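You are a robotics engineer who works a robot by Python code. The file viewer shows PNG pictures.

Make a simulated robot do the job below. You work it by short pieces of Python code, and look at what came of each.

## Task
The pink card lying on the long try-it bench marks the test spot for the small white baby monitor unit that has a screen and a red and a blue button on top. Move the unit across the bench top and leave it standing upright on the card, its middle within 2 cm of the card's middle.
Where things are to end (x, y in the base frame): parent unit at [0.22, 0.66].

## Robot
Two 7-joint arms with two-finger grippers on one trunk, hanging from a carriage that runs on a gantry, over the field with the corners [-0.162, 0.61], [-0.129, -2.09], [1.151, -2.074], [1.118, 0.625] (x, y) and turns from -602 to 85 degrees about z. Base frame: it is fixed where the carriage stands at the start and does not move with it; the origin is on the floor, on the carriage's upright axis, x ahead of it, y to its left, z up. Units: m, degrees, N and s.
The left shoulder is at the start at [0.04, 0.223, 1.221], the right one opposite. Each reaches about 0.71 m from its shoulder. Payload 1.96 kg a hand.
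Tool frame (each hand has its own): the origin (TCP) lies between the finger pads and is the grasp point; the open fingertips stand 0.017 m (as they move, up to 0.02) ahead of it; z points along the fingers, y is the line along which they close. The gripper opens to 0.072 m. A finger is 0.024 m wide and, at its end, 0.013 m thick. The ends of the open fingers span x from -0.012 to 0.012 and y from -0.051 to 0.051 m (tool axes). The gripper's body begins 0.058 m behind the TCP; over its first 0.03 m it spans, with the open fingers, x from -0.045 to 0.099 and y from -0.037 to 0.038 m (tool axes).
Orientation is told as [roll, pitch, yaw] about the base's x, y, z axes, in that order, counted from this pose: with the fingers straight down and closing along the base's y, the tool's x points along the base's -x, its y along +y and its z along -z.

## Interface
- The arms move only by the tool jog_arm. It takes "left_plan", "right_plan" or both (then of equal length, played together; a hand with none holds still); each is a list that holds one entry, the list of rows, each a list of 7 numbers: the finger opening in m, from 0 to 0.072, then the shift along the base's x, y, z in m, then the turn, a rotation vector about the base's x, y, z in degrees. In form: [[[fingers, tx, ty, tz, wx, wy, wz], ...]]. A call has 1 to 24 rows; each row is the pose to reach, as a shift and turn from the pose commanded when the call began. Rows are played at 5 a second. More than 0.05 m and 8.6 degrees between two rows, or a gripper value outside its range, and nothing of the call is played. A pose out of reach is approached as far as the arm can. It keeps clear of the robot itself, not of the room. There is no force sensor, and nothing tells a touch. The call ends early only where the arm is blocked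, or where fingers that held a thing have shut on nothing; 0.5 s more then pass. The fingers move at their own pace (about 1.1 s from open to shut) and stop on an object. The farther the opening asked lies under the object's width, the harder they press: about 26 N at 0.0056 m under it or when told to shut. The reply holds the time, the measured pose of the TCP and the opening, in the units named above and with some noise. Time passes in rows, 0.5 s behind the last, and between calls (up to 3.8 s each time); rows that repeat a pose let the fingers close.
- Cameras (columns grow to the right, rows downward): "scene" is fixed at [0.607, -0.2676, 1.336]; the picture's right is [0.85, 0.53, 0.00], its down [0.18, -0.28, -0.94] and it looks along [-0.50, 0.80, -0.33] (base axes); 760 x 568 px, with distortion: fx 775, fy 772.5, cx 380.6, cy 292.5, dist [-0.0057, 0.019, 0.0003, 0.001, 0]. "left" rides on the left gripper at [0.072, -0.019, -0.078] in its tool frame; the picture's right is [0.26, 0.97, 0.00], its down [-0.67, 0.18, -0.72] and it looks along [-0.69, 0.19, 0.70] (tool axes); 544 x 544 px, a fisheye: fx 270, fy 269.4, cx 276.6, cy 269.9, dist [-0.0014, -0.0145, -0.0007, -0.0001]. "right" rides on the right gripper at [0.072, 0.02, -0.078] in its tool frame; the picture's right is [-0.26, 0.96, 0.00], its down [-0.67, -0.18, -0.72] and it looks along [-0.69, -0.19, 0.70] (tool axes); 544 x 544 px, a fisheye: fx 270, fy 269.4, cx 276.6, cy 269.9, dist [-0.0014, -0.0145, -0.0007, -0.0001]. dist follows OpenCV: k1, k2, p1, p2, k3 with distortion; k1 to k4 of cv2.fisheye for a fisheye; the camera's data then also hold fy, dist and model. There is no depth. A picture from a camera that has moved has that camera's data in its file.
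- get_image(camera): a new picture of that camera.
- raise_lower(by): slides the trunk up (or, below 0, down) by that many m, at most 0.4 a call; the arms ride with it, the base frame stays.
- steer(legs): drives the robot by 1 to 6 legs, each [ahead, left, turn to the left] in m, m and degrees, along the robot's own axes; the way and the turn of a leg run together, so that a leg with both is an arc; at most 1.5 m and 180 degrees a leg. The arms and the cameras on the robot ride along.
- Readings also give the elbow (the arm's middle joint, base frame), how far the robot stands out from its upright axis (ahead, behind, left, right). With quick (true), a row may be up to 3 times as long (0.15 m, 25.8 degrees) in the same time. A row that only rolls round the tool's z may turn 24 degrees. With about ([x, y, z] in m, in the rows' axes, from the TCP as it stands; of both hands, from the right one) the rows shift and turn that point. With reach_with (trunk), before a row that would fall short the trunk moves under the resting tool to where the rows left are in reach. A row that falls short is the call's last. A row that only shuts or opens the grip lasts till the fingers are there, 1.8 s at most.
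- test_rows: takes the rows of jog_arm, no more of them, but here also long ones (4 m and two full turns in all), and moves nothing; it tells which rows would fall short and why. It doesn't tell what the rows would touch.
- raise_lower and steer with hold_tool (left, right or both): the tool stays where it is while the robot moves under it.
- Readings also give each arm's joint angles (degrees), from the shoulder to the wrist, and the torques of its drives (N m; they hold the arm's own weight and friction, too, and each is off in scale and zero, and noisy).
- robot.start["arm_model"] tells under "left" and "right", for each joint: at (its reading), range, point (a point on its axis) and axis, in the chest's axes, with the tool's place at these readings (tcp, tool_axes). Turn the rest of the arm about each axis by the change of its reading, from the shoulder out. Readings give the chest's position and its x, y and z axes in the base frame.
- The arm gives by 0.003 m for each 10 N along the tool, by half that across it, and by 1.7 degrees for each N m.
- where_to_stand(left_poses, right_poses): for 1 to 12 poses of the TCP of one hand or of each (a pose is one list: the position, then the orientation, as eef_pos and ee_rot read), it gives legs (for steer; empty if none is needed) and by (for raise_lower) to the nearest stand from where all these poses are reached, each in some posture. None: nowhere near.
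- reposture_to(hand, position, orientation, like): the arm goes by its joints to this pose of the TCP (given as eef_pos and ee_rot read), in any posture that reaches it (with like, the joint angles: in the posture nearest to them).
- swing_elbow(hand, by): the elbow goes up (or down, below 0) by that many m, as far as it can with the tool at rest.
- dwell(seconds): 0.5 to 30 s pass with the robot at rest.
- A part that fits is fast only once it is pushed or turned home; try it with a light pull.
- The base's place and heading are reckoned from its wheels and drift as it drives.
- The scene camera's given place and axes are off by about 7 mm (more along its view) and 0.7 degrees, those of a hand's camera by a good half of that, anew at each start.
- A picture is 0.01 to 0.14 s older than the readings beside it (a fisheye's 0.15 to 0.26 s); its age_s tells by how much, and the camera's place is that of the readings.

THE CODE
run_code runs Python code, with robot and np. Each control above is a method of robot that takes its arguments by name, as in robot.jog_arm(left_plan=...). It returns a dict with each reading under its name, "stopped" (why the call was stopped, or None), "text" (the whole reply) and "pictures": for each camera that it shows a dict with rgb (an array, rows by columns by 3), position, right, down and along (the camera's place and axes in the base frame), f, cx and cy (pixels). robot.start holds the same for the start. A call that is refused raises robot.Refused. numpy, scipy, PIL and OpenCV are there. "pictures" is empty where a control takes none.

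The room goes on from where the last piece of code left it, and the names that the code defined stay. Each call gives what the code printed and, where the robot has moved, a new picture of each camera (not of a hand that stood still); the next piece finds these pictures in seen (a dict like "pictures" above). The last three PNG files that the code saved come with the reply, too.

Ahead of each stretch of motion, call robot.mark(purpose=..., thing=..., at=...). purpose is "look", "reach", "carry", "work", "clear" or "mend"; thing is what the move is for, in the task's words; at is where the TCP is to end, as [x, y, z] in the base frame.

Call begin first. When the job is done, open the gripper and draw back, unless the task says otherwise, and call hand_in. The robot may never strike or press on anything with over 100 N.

Request:
begin()

```text
The code runs in /workdir/runs/start0.
time: 0.0
left_eef_pos: [0.3223, 0.3686, 1.1712]
left_ee_rot: [0.0, -0.1, -0.2]
left_finger_gap: 0.0721
left_joint angles: [169.0, 1.9, -30.6, 113.1, -7.2, -56.2, -24.4]
left_joint torques: [7.24, -3.52, -0.47, -5.87, -0.05, 0.0, 0.05]
left_elbow: [0.1139, 0.2458, 1.4718]
right_eef_pos: [0.3065, 0.0574, 1.166]
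right_ee_rot: [-0.1, 0.0, 0.1]
right_finger_gap: 0.0719
right_joint angles: [152.7, -11.7, 59.5, 91.9, 36.0, -58.9, 26.6]
right_joint torques: [9.17, 8.13, 1.7, -5.68, -0.08, 0.21, -0.16]
right_elbow: [0.165, -0.1462, 1.4358]
trunk travel left (down, up): [-0.544, 0.296]
robot x, y, heading: [0.0008, 0.0055, -0.0]
stands out: [0.369, 0.094, 0.42, 0.283]
chest position: [0.0008, -0.0004, 1.2205]
chest axes: [[1.0, 0.0, 0.0], [0.0, 1.0, 0.0], [0.0, 0.0, 1.0]]
at 0 s; pictures: scene, right, left
```

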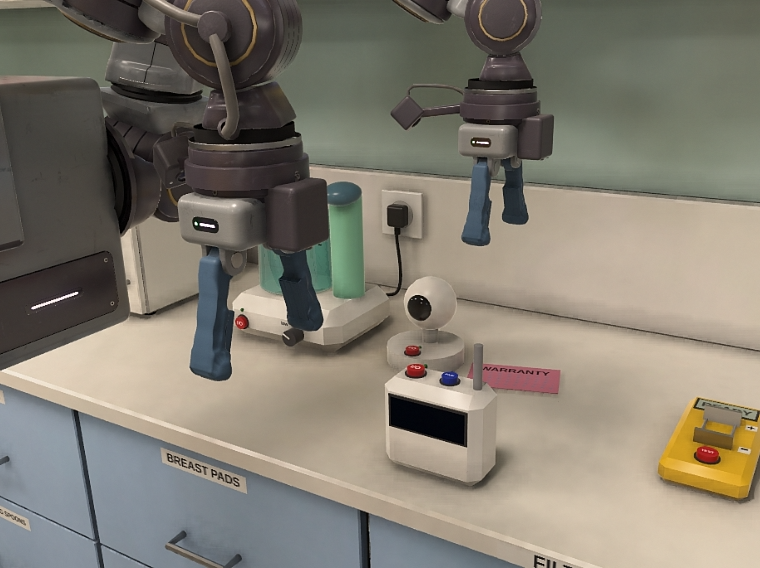

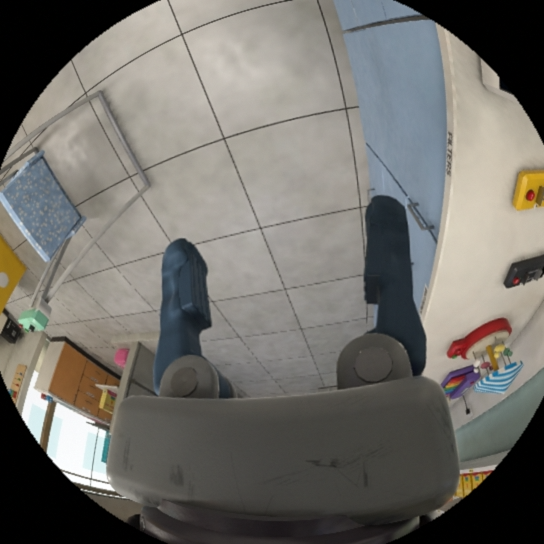

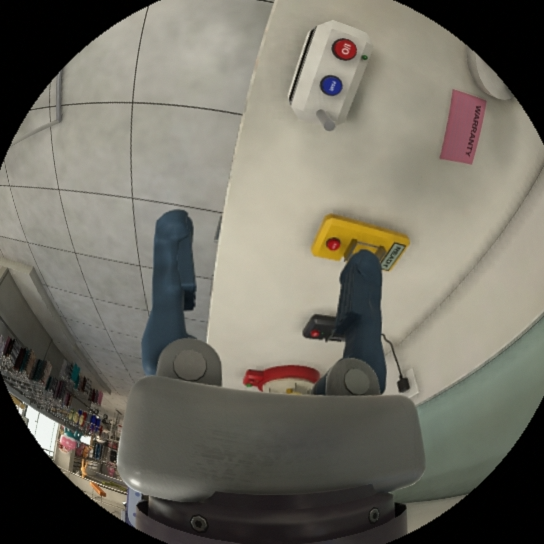

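```python
import cv2, json
from PIL import Image
S=robot.start
print(S.keys())
for k,p in S['pictures'].items():
    print(k,{a:(b if a!='rgb' else b.shape) for a,b in p.items()})
print(S['arm_model'])
def crop(p,box,sc,name):
    im=Image.fromarray(p['rgb']).crop(box); im=im.resize((im.width*sc,im.height*sc),Image.BICUBIC); im.save(name)
P=S['pictures']
crop(P['scene'],(370,320,590,500),5,'a.png')
crop(P['left'],(270,0,510,180),5,'b.png')
```

```text
dict_keys(['stopped', 'text', 'time', 'left_eef_pos', 'left_ee_rot', 'left_finger_gap', 'left_joint angles', 'left_joint torques', 'left_elbow', 'right_eef_pos', 'right_ee_rot', 'right_finger_gap', 'right_joint angles', 'right_joint torques', 'right_elbow', 'trunk travel left (down, up)', 'robot x, y, heading', 'stands out', 'chest position', 'chest axes', 'pictures', 'arm_model'])
scene {'position': array([ 0.607 , -0.2676,  1.336 ]), 'right': array([0.8476, 0.5307, 0.    ]), 'down': array([ 0.1755, -0.2803, -0.9437]), 'along': array([-0.5008,  0.7999, -0.3307]), 'f': 775.0, 'cx': 380.6, 'cy': 292.5, 'fy': 772.5, 'dist': array([-0.0057,  0.019 ,  0.0003,  0.001 ,  0.    ]), 'model': 'radial', 'age_s': 0.031, 'rgb': (568, 760, 3)}
right {'position': array([0.2361, 0.0756, 1.2453]), 'right': array([ 2.625e-01,  9.649e-01, -3.000e-04]), 'down': array([ 0.6738, -0.1831,  0.7159]), 'along': array([ 0.6907, -0.1881, -0.6982]), 'f': 270.0, 'cx': 276.6, 'cy': 269.9, 'fy': 269.4, 'dist': array([-0.0014, -0.0145, -0.0007, -0.0001]), 'model': 'fisheye', 'age_s': 0.186, 'rgb': (544, 544, 3)}
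left {'position': array([0.249 , 0.3495, 1.2497]), 'right': array([-2.614e-01,  9.653e-01,  2.000e-04]), 'down': array([0.6737, 0.1822, 0.7162]), 'along': array([ 0.6914,  0.1873, -0.6979]), 'f': 270.0, 'cx': 276.6, 'cy': 269.9, 'fy': 269.4, 'dist': array([-0.0014, -0.0145, -0.0007, -0.0001]), 'model': 'fisheye', 'age_s': 0.194, 'rgb': (544, 544, 3)}
{'left': {'at': [168.99, 1.86, -30.65, 113.15, -7.23, -56.22, -24.45], 'range': [[-66.0, 170.0], [-23.0, 147.0], [-147.0, 147.0], [2.0, 144.0], [-84.0, 84.0], [-115.0, 115.0], [-172.0, 172.0]], 'point': [[0.04, 0.1579, 0.0], [0.04, 0.2227, 0.0], [0.0549, 0.2252, 0.0767], [0.1131, 0.2453, 0.2507], [0.2696, 0.3446, 0.1612], [0.3222, 0.3685, 0.1226], [0.3222, 0.3685, 0.0676]], 'axis': [[0.0, -1.0, 0.0], [-0.9816, 0.0, 0.1909], [-0.1908, -0.0325, -0.9811], [-0.5057, 0.8599, 0.0699], [0.5062, 0.2302, 0.8311], [0.4138, -0.9104, 0.0001], [0.0001, 0.0001, 1.0]], 'slides': [False, False, False, False, False, False, False], 'tcp': [0.3221, 0.3685, -0.0504], 'tool_axes': [[-1.0, 0.0, 0.0001], [0.0, 1.0, -0.0001], [-0.0001, -0.0001, -1.0]]}, 'right': {'at': [152.71, -11.74, 59.51, 91.92, 35.99, -58.89, 26.64], 'range': [[-66.0, 170.0], [-23.0, 147.0], [-147.0, 147.0], [2.0, 144.0], [-84.0, 84.0], [-115.0, 115.0], [-172.0, 172.0]], 'point': [[0.04, -0.1579, 0.0], [0.04, -0.2227, 0.0], [0.0751, -0.2068, 0.068], [0.1673, -0.1462, 0.216], [0.2526, 0.0308, 0.1546], [0.3057, 0.0575, 0.1188], [0.3057, 0.0576, 0.0638]], 'axis': [[0.0, -1.0, 0.0], [0.8887, 0.0, -0.4585], [0.4489, 0.2035, 0.8701], [-0.8131, 0.4968, 0.3034], [-0.4611, -0.2316, -0.8566], [0.4492, -0.8935, -0.0002], [0.0006, 0.0005, -1.0]], 'slides': [False, False, False, False, False, False, False], 'tcp': [0.3058, 0.0576, -0.0542], 'tool_axes': [[-1.0, -0.0009, -0.0006], [-0.0009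, 1.0, 0.0005], [0.0006, 0.0005, -1.0]]}}
at 0 s; pictures: a.png, b.png
```

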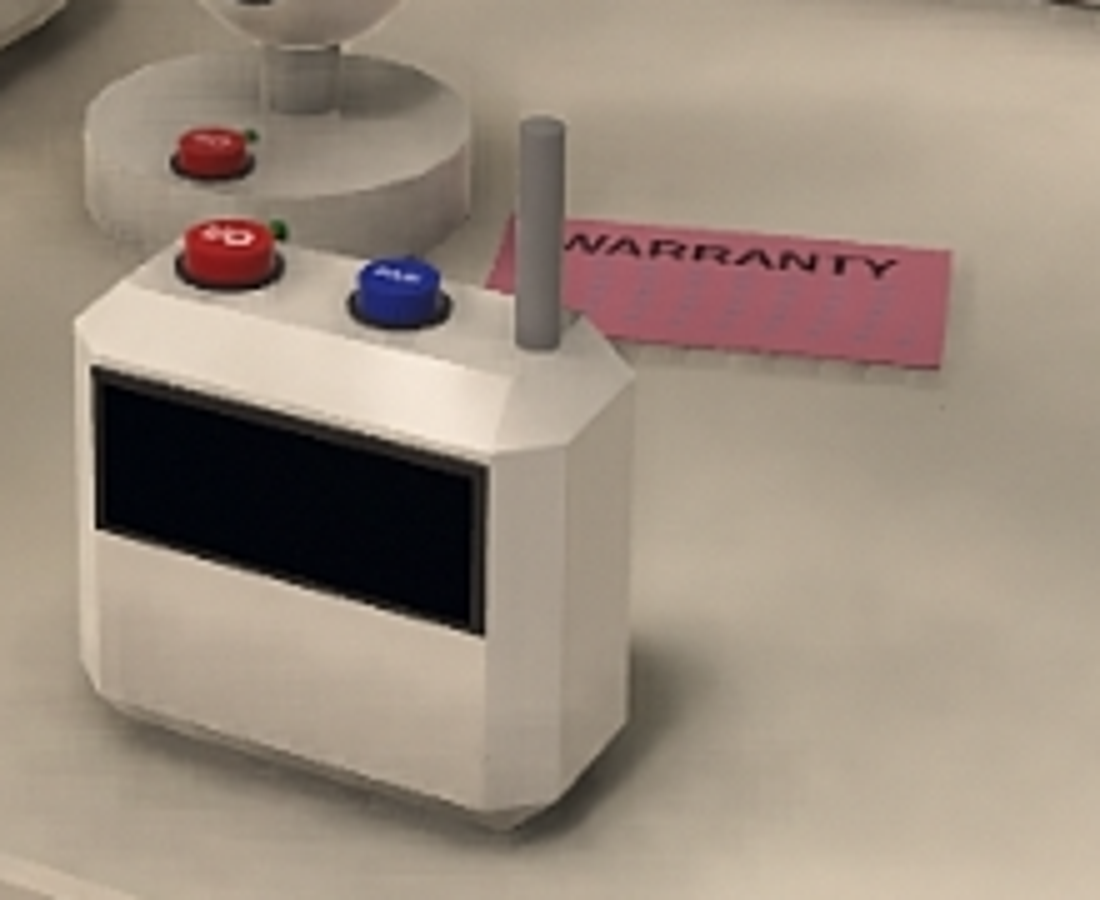

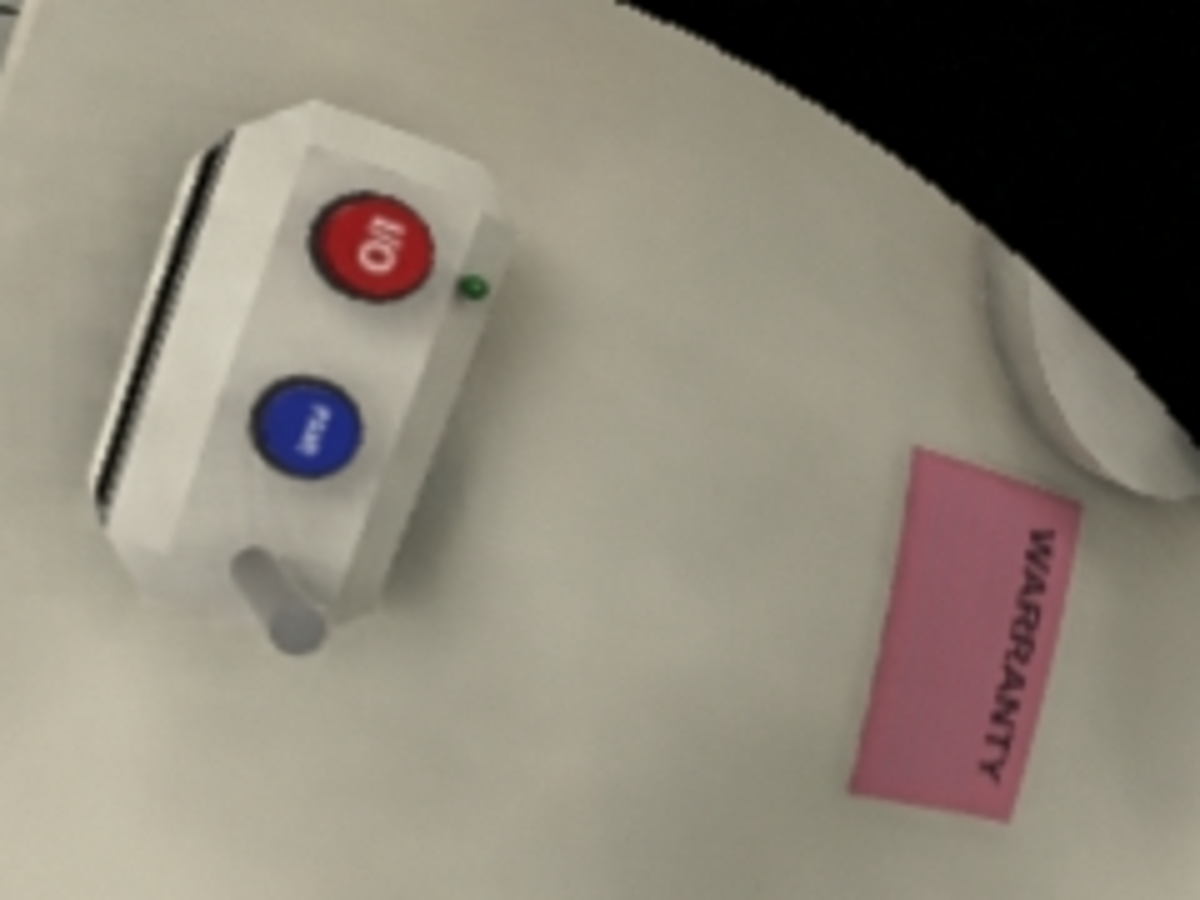

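```python
def ray(p,uv):
    K=np.array([[p['f'],0,p['cx']],[0,p['fy'],p['cy']],[0,0,1.]])
    pt=np.array([[uv]],float)
    if p['model']=='fisheye': 
        x=(uv[0]-p['cx'])/p['f']; y=(uv[1]-p['cy'])/p['fy']; td=np.hypot(x,y); th=td; k=p['dist']
        for _ in range(20): th=td/(1+k[0]*th**2+k[1]*th**4+k[2]*th**6+k[3]*th**8)
        v=np.array([x/td*np.sin(th),y/td*np.sin(th),np.cos(th)])
    else:
        n=cv2.undistortPoints(pt,K,p['dist'])[0,0]; v=np.array([n[0],n[1],1])
    d=v[0]*p['right']+v[1]*p['down']+v[2]*p['along']
    return np.array(p['position']),d/np.linalg.norm(d)
def proj(p,X):
    X=np.atleast_2d(X)-p['position']
    c=np.stack([X@p['right'],X@p['down'],X@p['along']],1)
    if p['model']=='fisheye':
        r=np.hypot(c[:,0],c[:,1]); th=np.arctan2(r,c[:,2]); k=p['dist']
        td=th*(1+k[0]*th**2+k[1]*th**4+k[2]*th**6+k[3]*th**8)
        return np.stack([p['cx']+p['f']*td*c[:,0]/r,p['cy']+p['fy']*td*c[:,1]/r],1)
    K=np.array([[p['f'],0,p['cx']],[0,p['fy'],p['cy']],[0,0,1.]])
    return cv2.projectPoints(c,np.zeros(3),np.zeros(3),K,p['dist'])[0][:,0]
def tri(*rs):
    A=np.zeros((3,3));b=np.zeros(3)
    for o,d in rs:
        M=np.eye(3)-np.outer(d,d);A+=M;b+=M@o
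    X=np.linalg.solve(A,b)
    return X,[round(float(np.linalg.norm(np.cross(X-o,d))),4) for o,d in rs]
def onz(r,z):
    o,d=r; return o+d*(z-o[2])/d[2]
sa=lambda x,y:(370+x/5-0.5,320+y/5-0.5)
lb=lambda x,y:(270+x/5-0.5,y/5-0.5)
pairs={'red':((229,236),(378,246)),'blue':((400,272),(311,428)),'ant top':((542,124),(298,629)),'ant base':((538,343),(253,568)),'led':((279,230),(473,288)),
'cardFR':((952,251),(1009,822)),'cardNR':((942,368),(850,792)),'cardFL':((513,213),(1082,503)),
'topNR':((513,376),(168,552)),'topNL':((130,285),(308,146))}
np.set_printoptions(precision=4,suppress=True)
for k,(a,b) in pairs.items():
    print(k,*tri(ray(P['scene'],sa(*a)),ray(P['left'],lb(*b))))
```

```text
red [0.2236 0.4091 0.9771] [0.004, 0.004]
blue [0.2654 0.4093 0.9781] [0.0042, 0.0042]
ant top [0.2978 0.4101 1.0194] [0.0032, 0.0032]
ant base [0.2985 0.4098 0.9694] [0.0038, 0.0038]
led [0.2239 0.4312 0.9698] [0.0042, 0.0042]
cardFR [0.2853 0.7209 0.8628] [0.005, 0.005]
cardNR [0.3076 0.65   0.8619] [0.0052, 0.0052]
cardFL [0.1649 0.6823 0.8619] [0.0051, 0.0051]
topNR [0.3008 0.3923 0.9698] [0.0041, 0.0041]
topNL [0.2076 0.392  0.9684] [0.0049, 0.0049]
at 0 s; pictures: none, as the robot has not moved
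```

```python
for z in (0.85,0.86,0.87):
    cs=[onz(ray(P['left'],lb(*b)),z) for b in [(916,446),(1082,503),(1009,822),(850,792)]]
    print(z,np.array(cs)[:,:2].tolist(),np.mean(cs,0),[np.linalg.norm(cs[i]-cs[i-1]) for i in range(4)])
    cs=[onz(ray(P['scene'],sa(*b)),z) for b in [(513,213),(952,251),(942,368)]]
    print('  scene',np.array(cs)[:,:2].tolist(),(cs[0]+cs[2])/2)
from PIL import ImageDraw
def overlay(p,box,sc,name,pts,lines=()):
    im=Image.fromarray(p['rgb']).crop(box); im=im.resize((im.width*sc,im.height*sc),Image.BICUBIC)
    d=ImageDraw.Draw(im)
    f=lambda X:(proj(p,X)+0.5-np.array(box[:2]))*sc
    if len(pts):
        for u,v in f(np.array(pts)): d.ellipse([u-3,v-3,u+3,v+3],fill=(0,255,0))
    for a,b in lines:
        uv=f(np.linspace(a,b,8)); d.line([tuple(q) for q in uv],fill=(255,255,0),width=1)
    im.save(name)
def tips(t):
    t=np.array(t); return [t]+[t+np.array([x,y,-0.017]) for x in(-.012,.012) for y in (-.051,-.038,.038,.051)]
overlay(P['scene'],(440,140,550,260),8,'a.png',tips(S['left_eef_pos']))
overlay(P['scene'],(170,230,340,400),6,'b.png',tips(S['right_eef_pos']))
overlay(P['left'],(120,180,420,420),4,'c.png',tips(S['left_eef_pos']))
```

```text
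0.85 [[0.18152166082906676, 0.6158379596716925], [0.1582085644370762, 0.6889099368793188], [0.2825512710666879, 0.7282684749674806], [0.3051029097580622, 0.6547478636931539]] [0.2318 0.6719 0.85  ] [np.float64(0.12956197635807223), np.float64(0.07670081040259023), np.float64(0.13042316976831597), np.float64(0.07690160394827243)]
  scene [[0.15694659130106214, 0.7112732126404466], [0.27847085394932136, 0.7554968577910401], [0.3025190866801931, 0.6804657301275634]] [0.2297 0.6959 0.85  ]
0.86 [[0.18320988547682593, 0.6091745130949677], [0.16048005394327897, 0.6804183197444846], [0.28171185973151935, 0.7187921558539585], [0.30369928429501336, 0.6471109394076109]] [0.2323 0.6639 0.86  ] [np.float64(0.1263204958387309), np.float64(0.07478185092291562), np.float64(0.12716014325422254), np.float64(0.07497762086225113)]
  scene [[0.16620694950474396, 0.6911317885120425], [0.28523071292155755, 0.7344454821163275], [0.3087841260489134, 0.6609582048162965]] [0.2375 0.676  0.86  ]
0.87 [[0.18489811012458507, 0.6025110665182428], [0.1627515434494817, 0.6719267026096506], [0.2808724483963508, 0.7093158367404362], [0.3022956588319645, 0.6394740151220679]] [0.2327 0.6558 0.87  ] [np.float64(0.12307901531938963), np.float64(0.0728628914432412), np.float64(0.12389711674012902), np.float64(0.07305363777622961)]
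  scene [[0.17546730770842578, 0.6709903643836381], [0.2919905718937937, 0.7133941064416147], [0.31504916541763367, 0.6414506795050297]] [0.2453 0.6562 0.87  ]
at 0 s; pictures: a.png, b.png, c.png
```

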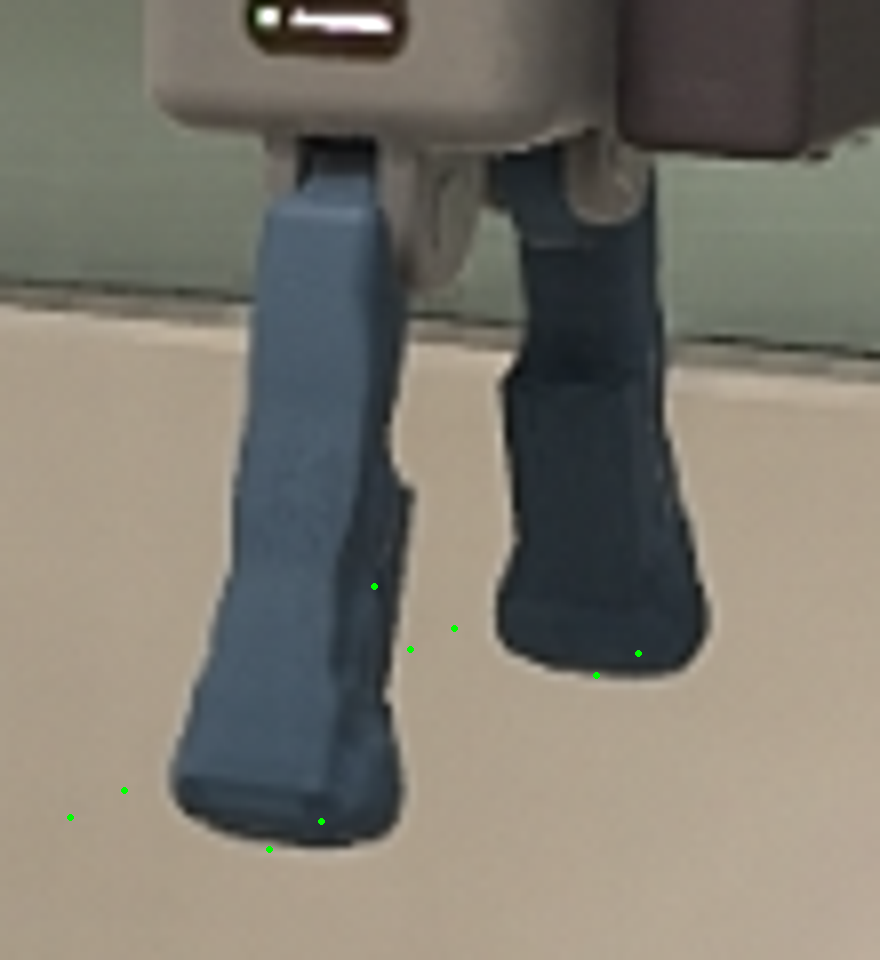

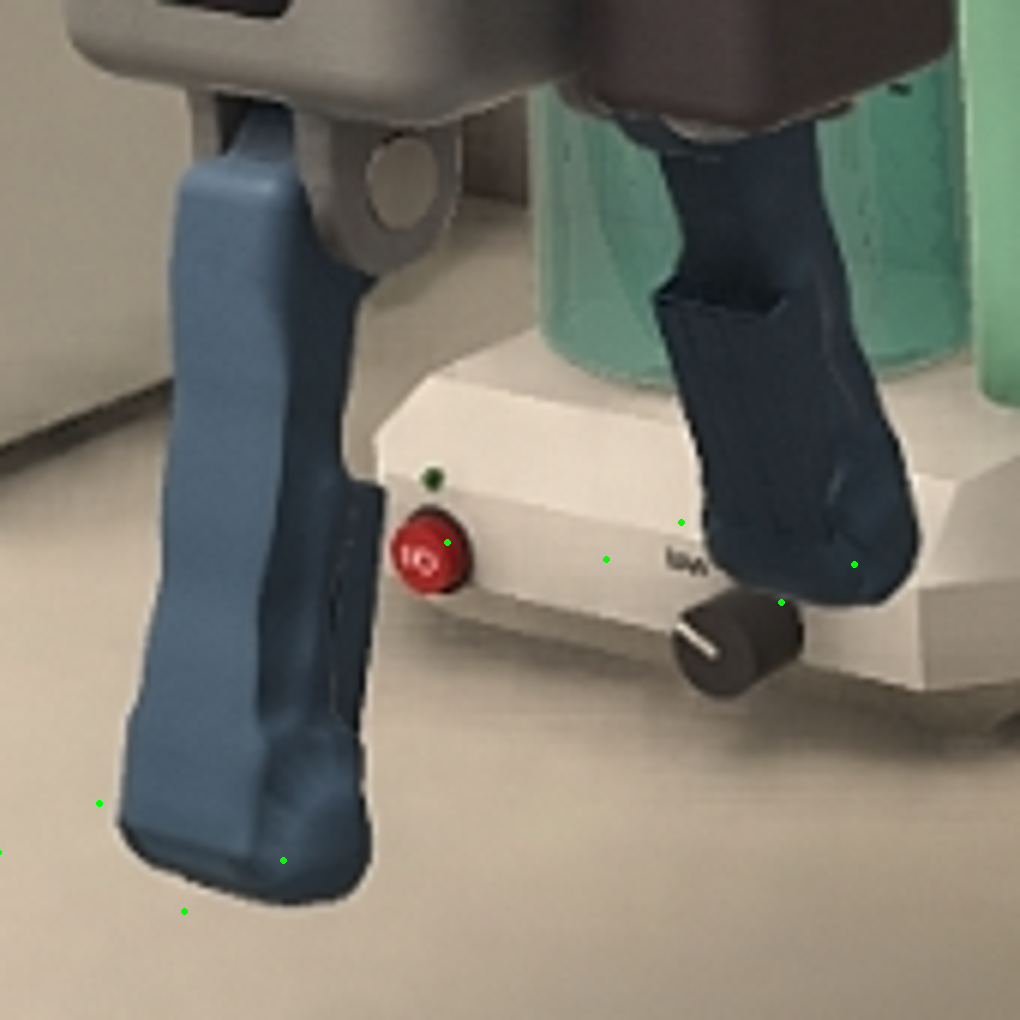

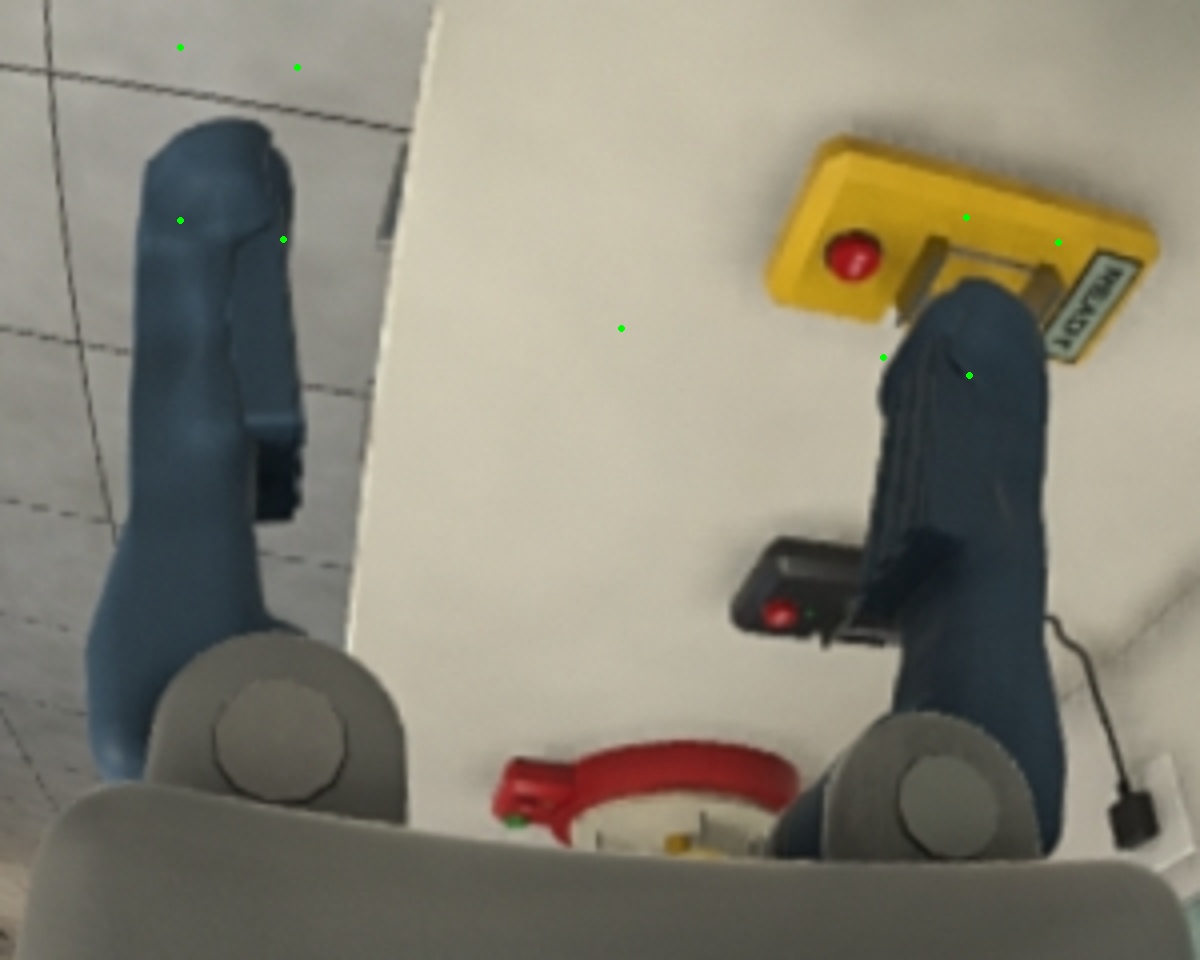

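```python
def avg(cam,n=6):
    ims=[]
    for i in range(n):
        r=robot.get_image(camera=cam); p=r['pictures'][cam]; ims.append(p)
    q=dict(ims[0]); q['rgb']=np.mean([p['rgb'] for p in ims],0).round().astype(np.uint8)
    for k in ('position','right','down','along'): q[k]=np.mean([p[k] for p in ims],0)
    return q,r
sc0,r=avg('scene'); l0,r=avg('left')
print(r['text']); print(l0['position'],l0['along'])
def crop2(p,box,sc,name,lo=None,hi=None):
    a=p['rgb'][box[1]:box[3],box[0]:box[2]].astype(float)
    if lo is not None: a=np.clip((a-lo)/(hi-lo),0,1)*255
    a=cv2.resize(a,None,fx=sc,fy=sc,interpolation=cv2.INTER_CUBIC)
    Image.fromarray(np.clip(a,0,255).astype(np.uint8)).save(name)
crop2(sc0,(375,335,515,495),7,'a.png',60,230)
crop2(l0,(280,10,380,140),9,'b.png',100,210)
crop2(sc0,(370,260,510,400),7,'c.png',40,230)
```

```text
taken
[0.249  0.3495 1.2497] [ 0.6914  0.1873 -0.6979]
at 0 s; pictures: a.png, b.png, c.png
```

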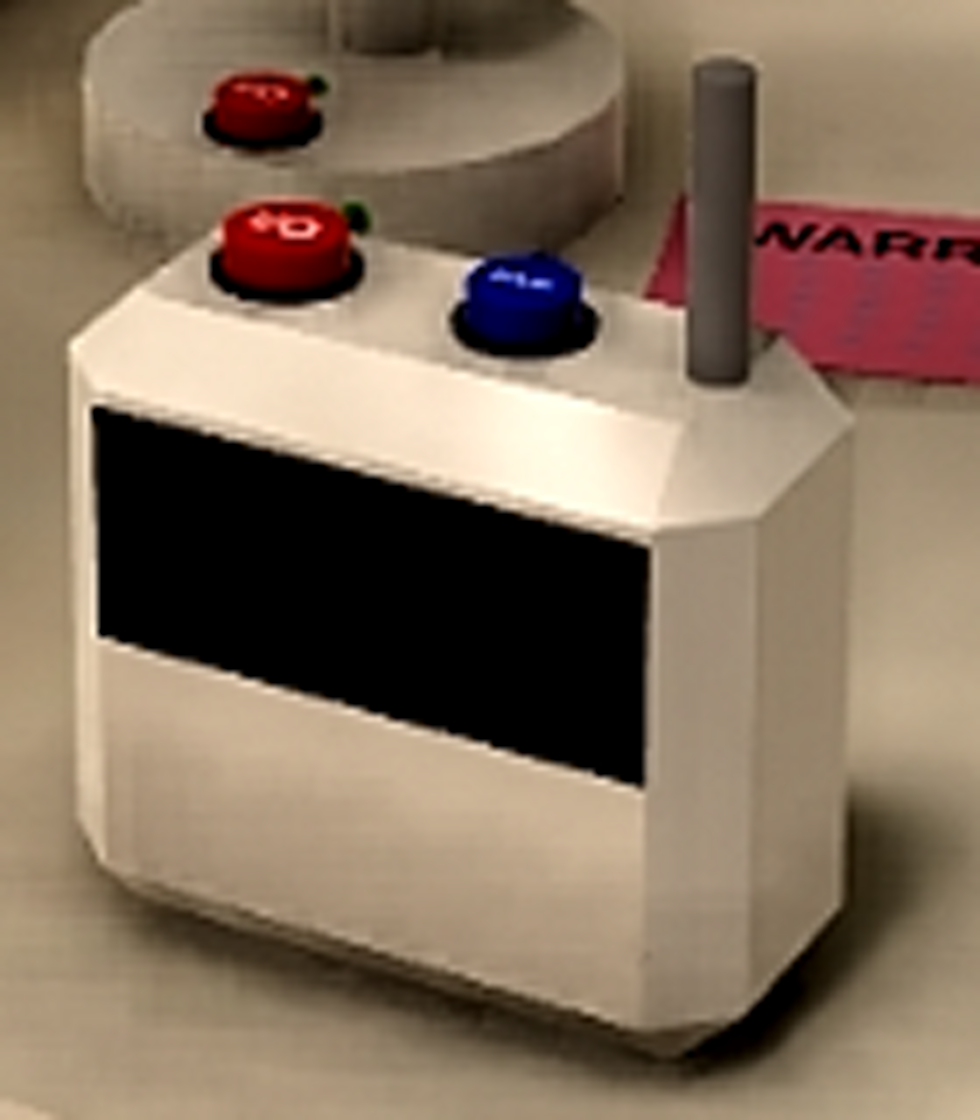

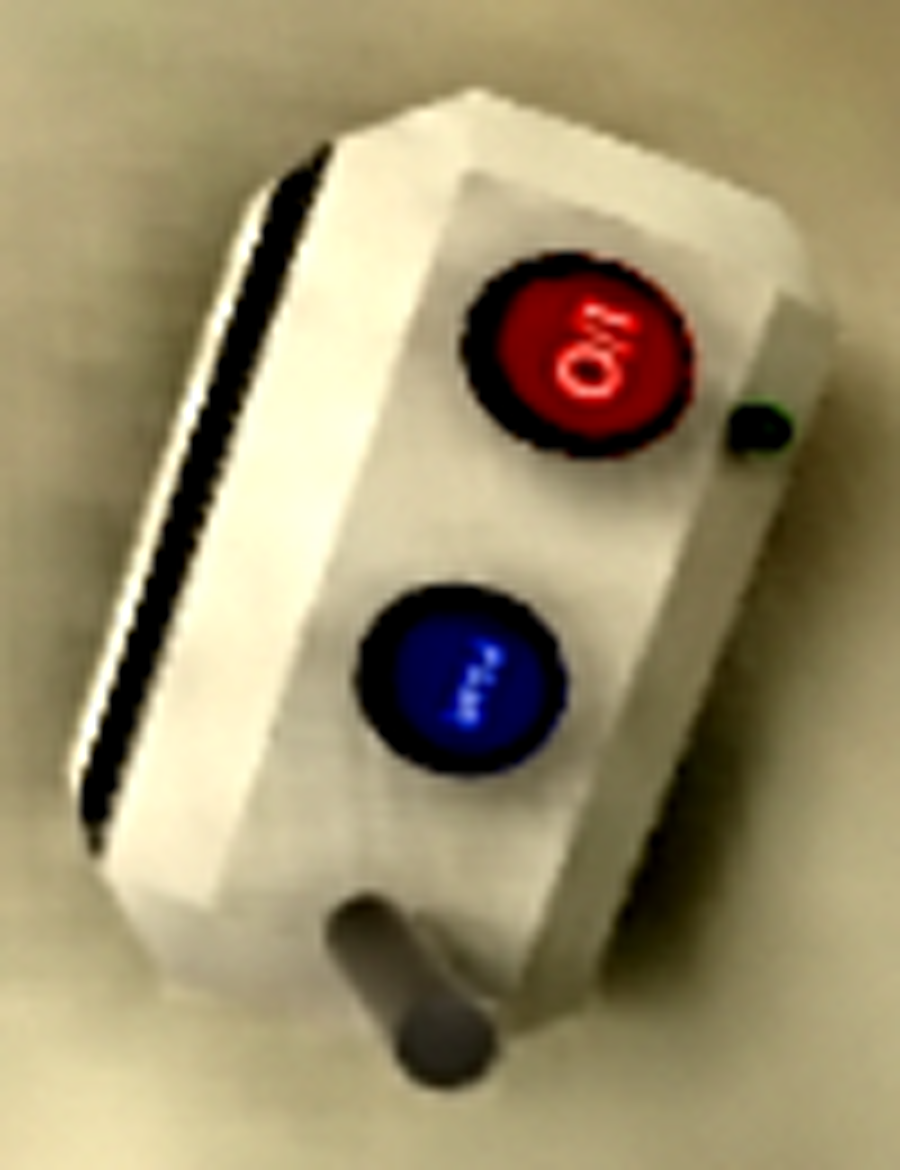

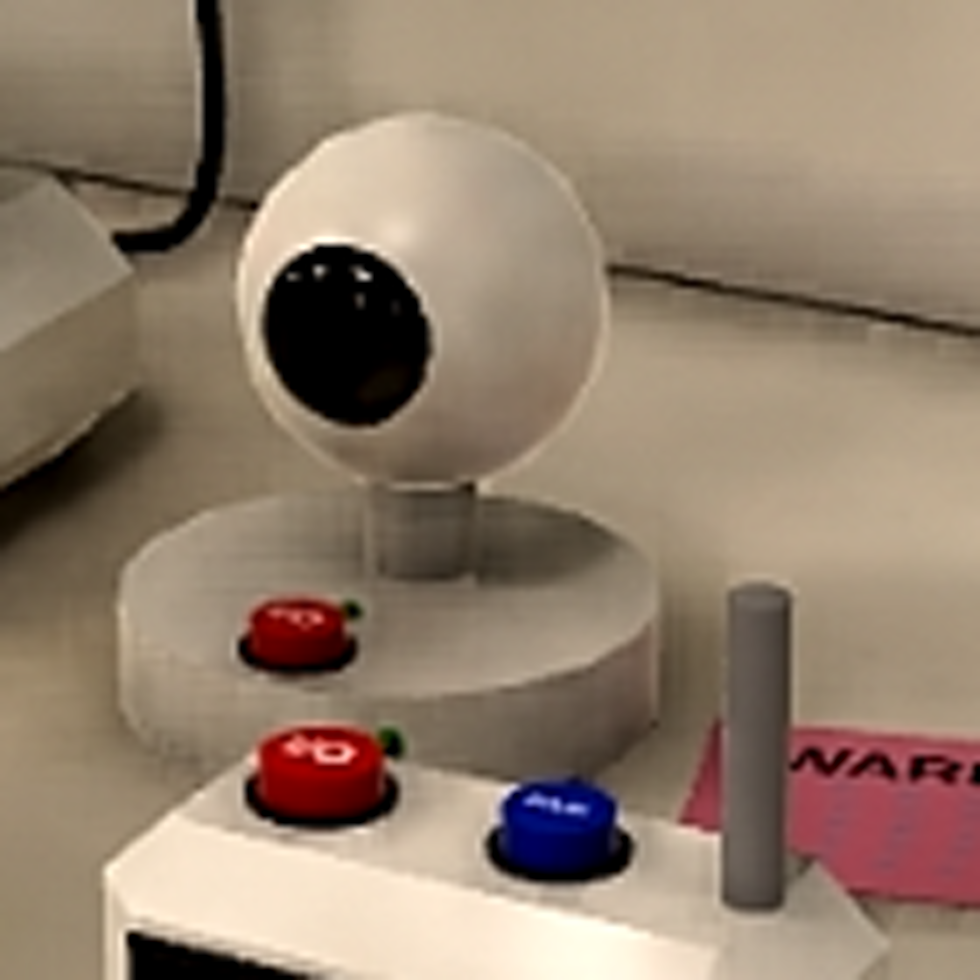

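```python
from scipy.optimize import least_squares
from scipy.spatial.transform import Rotation as Rot
def adj(p,e):
    q=dict(p); B=np.stack([p['right'],p['down'],p['along']],1)
    q['position']=p['position']+B@e[:3]; B2=B@Rot.from_rotvec(e[3:]).as_matrix()
    q['right'],q['down'],q['along']=B2.T; return q
def vert(kind,sx,sy,top,dims):
    a,b,H,c=dims
    if kind=='z': return np.array([sx*(a-c),sy*(b-c),H if top else 0])
    z=H-c if top else c
    if kind=='x': return np.array([sx*a,sy*(b-c),z])
    return np.array([sx*(a-c),sy*b,z])
Rz=lambda t:Rot.from_rotvec([0,0,t]).as_matrix()
px=lambda o,s:(lambda x,y:np.array([o[0]+x/s-0.5,o[1]+y/s-0.5]))
A=px((375,335),7);B=px((280,10),9)
so=[(('z',-1,-1,1),A(146,288)),(('z',1,-1,1),A(684,424)),(('z',1,1,1),A(781,335)),(('x',-1,-1,1),A(70,345)),(('y',-1,-1,1),A(93,386)),(('y',1,-1,1),A(657,530)),(('x',1,-1,1),A(758,517)),(('x',1,1,1),A(854,420)),(('x',-1,-1,0),A(80,820)),(('y',-1,-1,0),A(104,866)),(('y',1,-1,0),A(640,1032)),(('x',1,-1,0),A(745,1015)),(('x',1,1,0),A(843,903)),(('z',1,-1,0),A(672,1060))]
lo=[(('z',-1,-1,1),B(466,170)),(('z',1,-1,1),B(213,908)),(('z',-1,1,1),B(780,290)),(('z',1,1,1),B(515,1000)),(('x',-1,-1,1),B(478,88)),(('x',-1,1,1),B(785,208)),(('y',-1,-1,1),B(335,143)),(('y',1,-1,1),B(103,862)),(('y',-1,1,1),B(838,325)),(('y',1,1,1),B(590,1010)),(('x',1,-1,1),B(165,990))]
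cs_=[((-1,1),sa(513,213)),((1,1),sa(952,251)),((1,-1),sa(942,368))]
cl_=[((-1,-1),lb(916,446)),((-1,1),lb(1082,503)),((1,1),lb(1009,822)),((1,-1),lb(850,792))]
LT=np.array(S['left_eef_pos']);RT=np.array(S['right_eef_pos'])
fa=px((440,140),8);fb=px((170,230),6)
ft=[(LT+[0,-.0445,-.015],fa(287,815)),(LT+[0,.0445,-.015],fa(603,645)),(RT+[0,-.0445,-.015],fb(246,855)),(RT+[0,.0445,-.015],fb(810,560))]
def res(x):
    es,el=x[:6],x[6:12]; ux,uy,zb,yaw=x[12:16]; dims=x[16:20]; cx,cy,cyaw,ca,cb=x[20:25]
    s=adj(sc0,es); l=adj(l0,el); r=[]
    for cam,obs in((s,so),(l,lo)):
        for k,uv in obs: r+=list((proj(cam,Rz(yaw)@vert(*k,dims)+[ux,uy,zb])[0]-uv)/0.6)
    for cam,obs in((s,cs_),(l,cl_)):
        for k,uv in obs: r+=list((proj(cam,Rz(cyaw)@np.array([k[0]*ca,k[1]*cb,0.001])+[cx,cy,zb])[0]-uv)/0.6)
    for X,uv in ft: r+=list((proj(s,X)[0]-uv)/2.5)
    r+=list(es[:3]/[.005,.005,.008])+list(es[3:]/np.radians(.5))+list(el[:3]/.003)+list(el[3:]/np.radians(.3))
    return np.array(r)
x0=np.r_[np.zeros(12),.25,.41,.86,0,.06,.03,.11,.012,.225,.66,.3,.063,.037]
f=least_squares(res,x0,x_scale=0.01); x=f.x; sd=np.sqrt(np.diag(np.linalg.inv(f.jac.T@f.jac)))
print(x[:6],x[6:12]);print('unit',x[12:16],sd[12:16],'dims',x[16:20],sd[16:20]);print('card',x[20:],sd[20:]);print(np.round(f.fun,1))
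sA=adj(sc0,x[:6]); lA=adj(l0,x[6:12]); X0=x.copy()
C=px((370,260),7)
zb=x[14]
for h in (0.025,0.03):
    print('base',[onz(ray(sA,C(*q)),zb+h) for q in [(118,600),(660,600),(390,697),(420,565)]])
print('base low',[onz(ray(sA,C(*q)),zb) for q in [(120,705),(660,705)]])
print('left base',[onz(ray(lA,lb(*q)),zb) for q in [(985,260),(1000,360),(1050,450)]],[onz(ray(lA,lb(*q)),zb+.025) for q in [(1030,290),(1045,380),(1100,465),(1170,497)]])
```

```text
[-0.0046 -0.0022 -0.0052 -0.0015 -0.0073  0.0156] [-0.001  -0.0031 -0.0012  0.0019  0.0059  0.0012]
unit [0.2465 0.4074 0.8576 0.0145] [0.002  0.0032 0.0029 0.0049] dims [0.0597 0.0302 0.1106 0.0121] [0.0005 0.0003 0.001  0.0002]
card [0.2272 0.6651 0.3097 0.0635 0.0378] [0.0027 0.0052 0.008  0.0006 0.0007]
[-2.3  0.4  0.8  0.2  1.4 -0.8  0.4 -0.7  1.2  0.7 -1.5  0.2  0.5 -0.2
  0.8 -0.1 -0.  -1.5  0.4  0.3 -0.1 -0.1  0.   0.  -0.8  0.5 -0.1  0.1
 -0.4 -0.4 -0.1  0.4  0.2 -0.6 -0.4  0.3 -0.9  0.7 -1.  -0.3  0.2  0.1
 -0.1  0.3  1.4  1.  -0.9 -0.2  1.6 -1.6 -0.1  0.2  0.1  0.6 -0.1  0.4
  0.  -0.   0.2  0.2  0.4 -0.3  0.2  0.4 -0.7 -0.5 -0.5 -0.7 -0.2  0.6
  0.2  0.3 -0.9 -0.4 -0.6 -0.2 -0.8  1.8 -0.3 -1.  -0.4  0.4  1.1  0.2]
base [array([0.0411, 0.6256, 0.8826]), array([0.1406, 0.6828, 0.8826]), array([0.1154, 0.6108, 0.8826]), array([0.0875, 0.6743, 0.8826])]
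base [array([0.0473, 0.6158, 0.8876]), array([0.1457, 0.6724, 0.8876]), array([0.1208, 0.6011, 0.8876]), array([0.0932, 0.6639, 0.8876])]
base low [array([0.0406, 0.6266, 0.8576]), array([0.1404, 0.6843, 0.8576])]
left base [array([0.1005, 0.6073, 0.8576]), array([0.1303, 0.6268, 0.8576]), array([0.1465, 0.66  , 0.8576])] [array([0.1077, 0.6096, 0.8826]), array([0.1325, 0.6274, 0.8826]), array([0.1441, 0.6613, 0.8826]), array([0.1335, 0.6956, 0.8826])]
at 0 s; pictures: none, as the robot has not moved
```

```python
cur=np.array(S['left_eef_pos'])
way=[((.26,.395,1.10),0.5),((.2325,.4074,1.01),0.8),((.2325,.4074,.942),0.8),((.2325,.4074,.975),0.8),((.225,.53,.98),9),((.211,.659,.975),17.7),((.211,.659,.942),17.7),((.211,.659,1.06),17.7),((.23,.58,1.13),17.7)]
rows=[[0.072,*(np.array(p)-cur),0,0,y] for p,y in way]
r=robot.test_rows(left_plan=[rows]); print(r['text'])
```

```text
every row is in reach
at 0 s; pictures: scene
```

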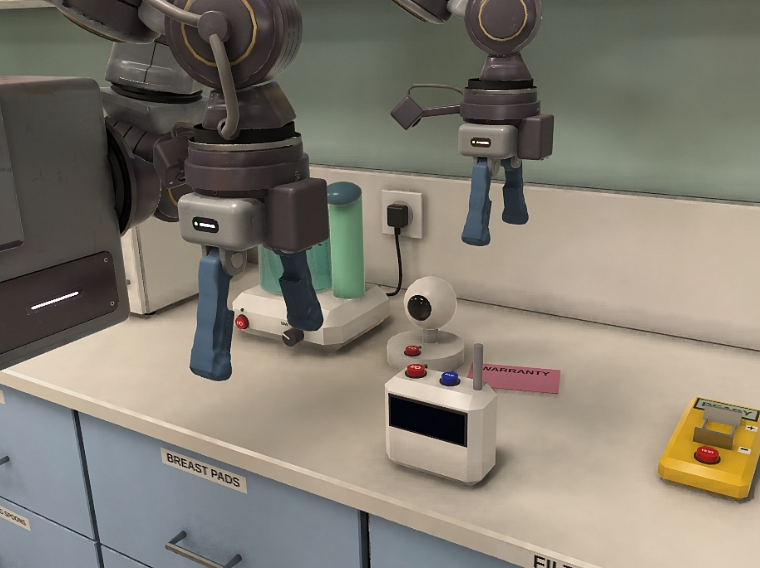

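```python
cmd=np.array([0.3223,0.3686,1.1712]); cyaw=0.0
def bez(pts,n):
    from math import comb
    pts=np.array(pts,float); m=len(pts)-1; t=np.linspace(0,1,400)
    c=sum(comb(m,i)*np.outer((1-t)**(m-i)*t**i,pts[i]) for i in range(m+1))
    s=np.r_[0,np.cumsum(np.linalg.norm(np.diff(c[:,:3],axis=0),axis=1))]; s/=s[-1]
    u=np.arange(1,n+1)/n; u=0.5-0.5*np.cos(np.pi*u)
    return np.stack([np.interp(u,s,c[:,j]) for j in range(c.shape[1])],1)
def play(path,g):
    global cmd,cyaw
    gs=np.broadcast_to(g,len(path))
    rows=[[float(gi),*map(float,p[:3]-cmd),0,0,float(p[3]-cyaw)] for gi,p in zip(gs,np.array(path))]
    r=robot.jog_arm(left_plan=[rows]); print(r['text'])
    if not r['stopped']: cmd=np.array(path[-1][:3],float); cyaw=float(path[-1][3])
    return r
robot.mark(purpose='reach',thing='baby monitor parent unit',at=[0.2325,0.4074,0.943])
r1=play(bez([[*cmd,0],[.2325,.4074,1.13,.8],[.2325,.4074,1.002,.8]],10),0.072)
sc1,_=avg('scene',4); l1,_=avg('left',4)
crop2(l1,(120,90,430,400),4,'a.png')
crop2(sc1,(340,230,530,500),4,'b.png')
```

```text
time: 2.5
left_eef_pos: [0.2314, 0.4077, 1.0016]
left_ee_rot: [0.0, 0.0, 0.5]
left_finger_gap: 0.0721
left_joint angles: [143.4, 9.1, -49.4, 131.2, -22.7, -16.1, -39.1]
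left_joint torques: [6.92, -4.63, -1.54, -2.31, 0.01, 0.11, 0.11]
left_elbow: [0.2062, 0.2846, 1.4136]
right_eef_pos: [0.3065, 0.0574, 1.166]
right_ee_rot: [-0.1, 0.0, 0.1]
right_finger_gap: 0.0719
right_joint angles: [152.7, -11.7, 59.5, 91.9, 36.0, -58.9, 26.6]
right_joint torques: [8.83, 7.87, 1.71, -5.86, -0.08, 0.2, -0.15]
right_elbow: [0.165, -0.1462, 1.4358]
left joints allow a turn about the tool's z of: [140.0, -220.0]
trunk travel left (down, up): [-0.544, 0.296]
robot x, y, heading: [0.0008, 0.0055, -0.0]
stands out: [0.352, 0.094, 0.459, 0.283]
chest position: [0.0008, -0.0004, 1.2205]
chest axes: [[1.0, 0.0, 0.0], [0.0, 1.0, 0.0], [0.0, 0.0, 1.0]]
at 2 s; pictures: scene, left, a.png, b.png
```

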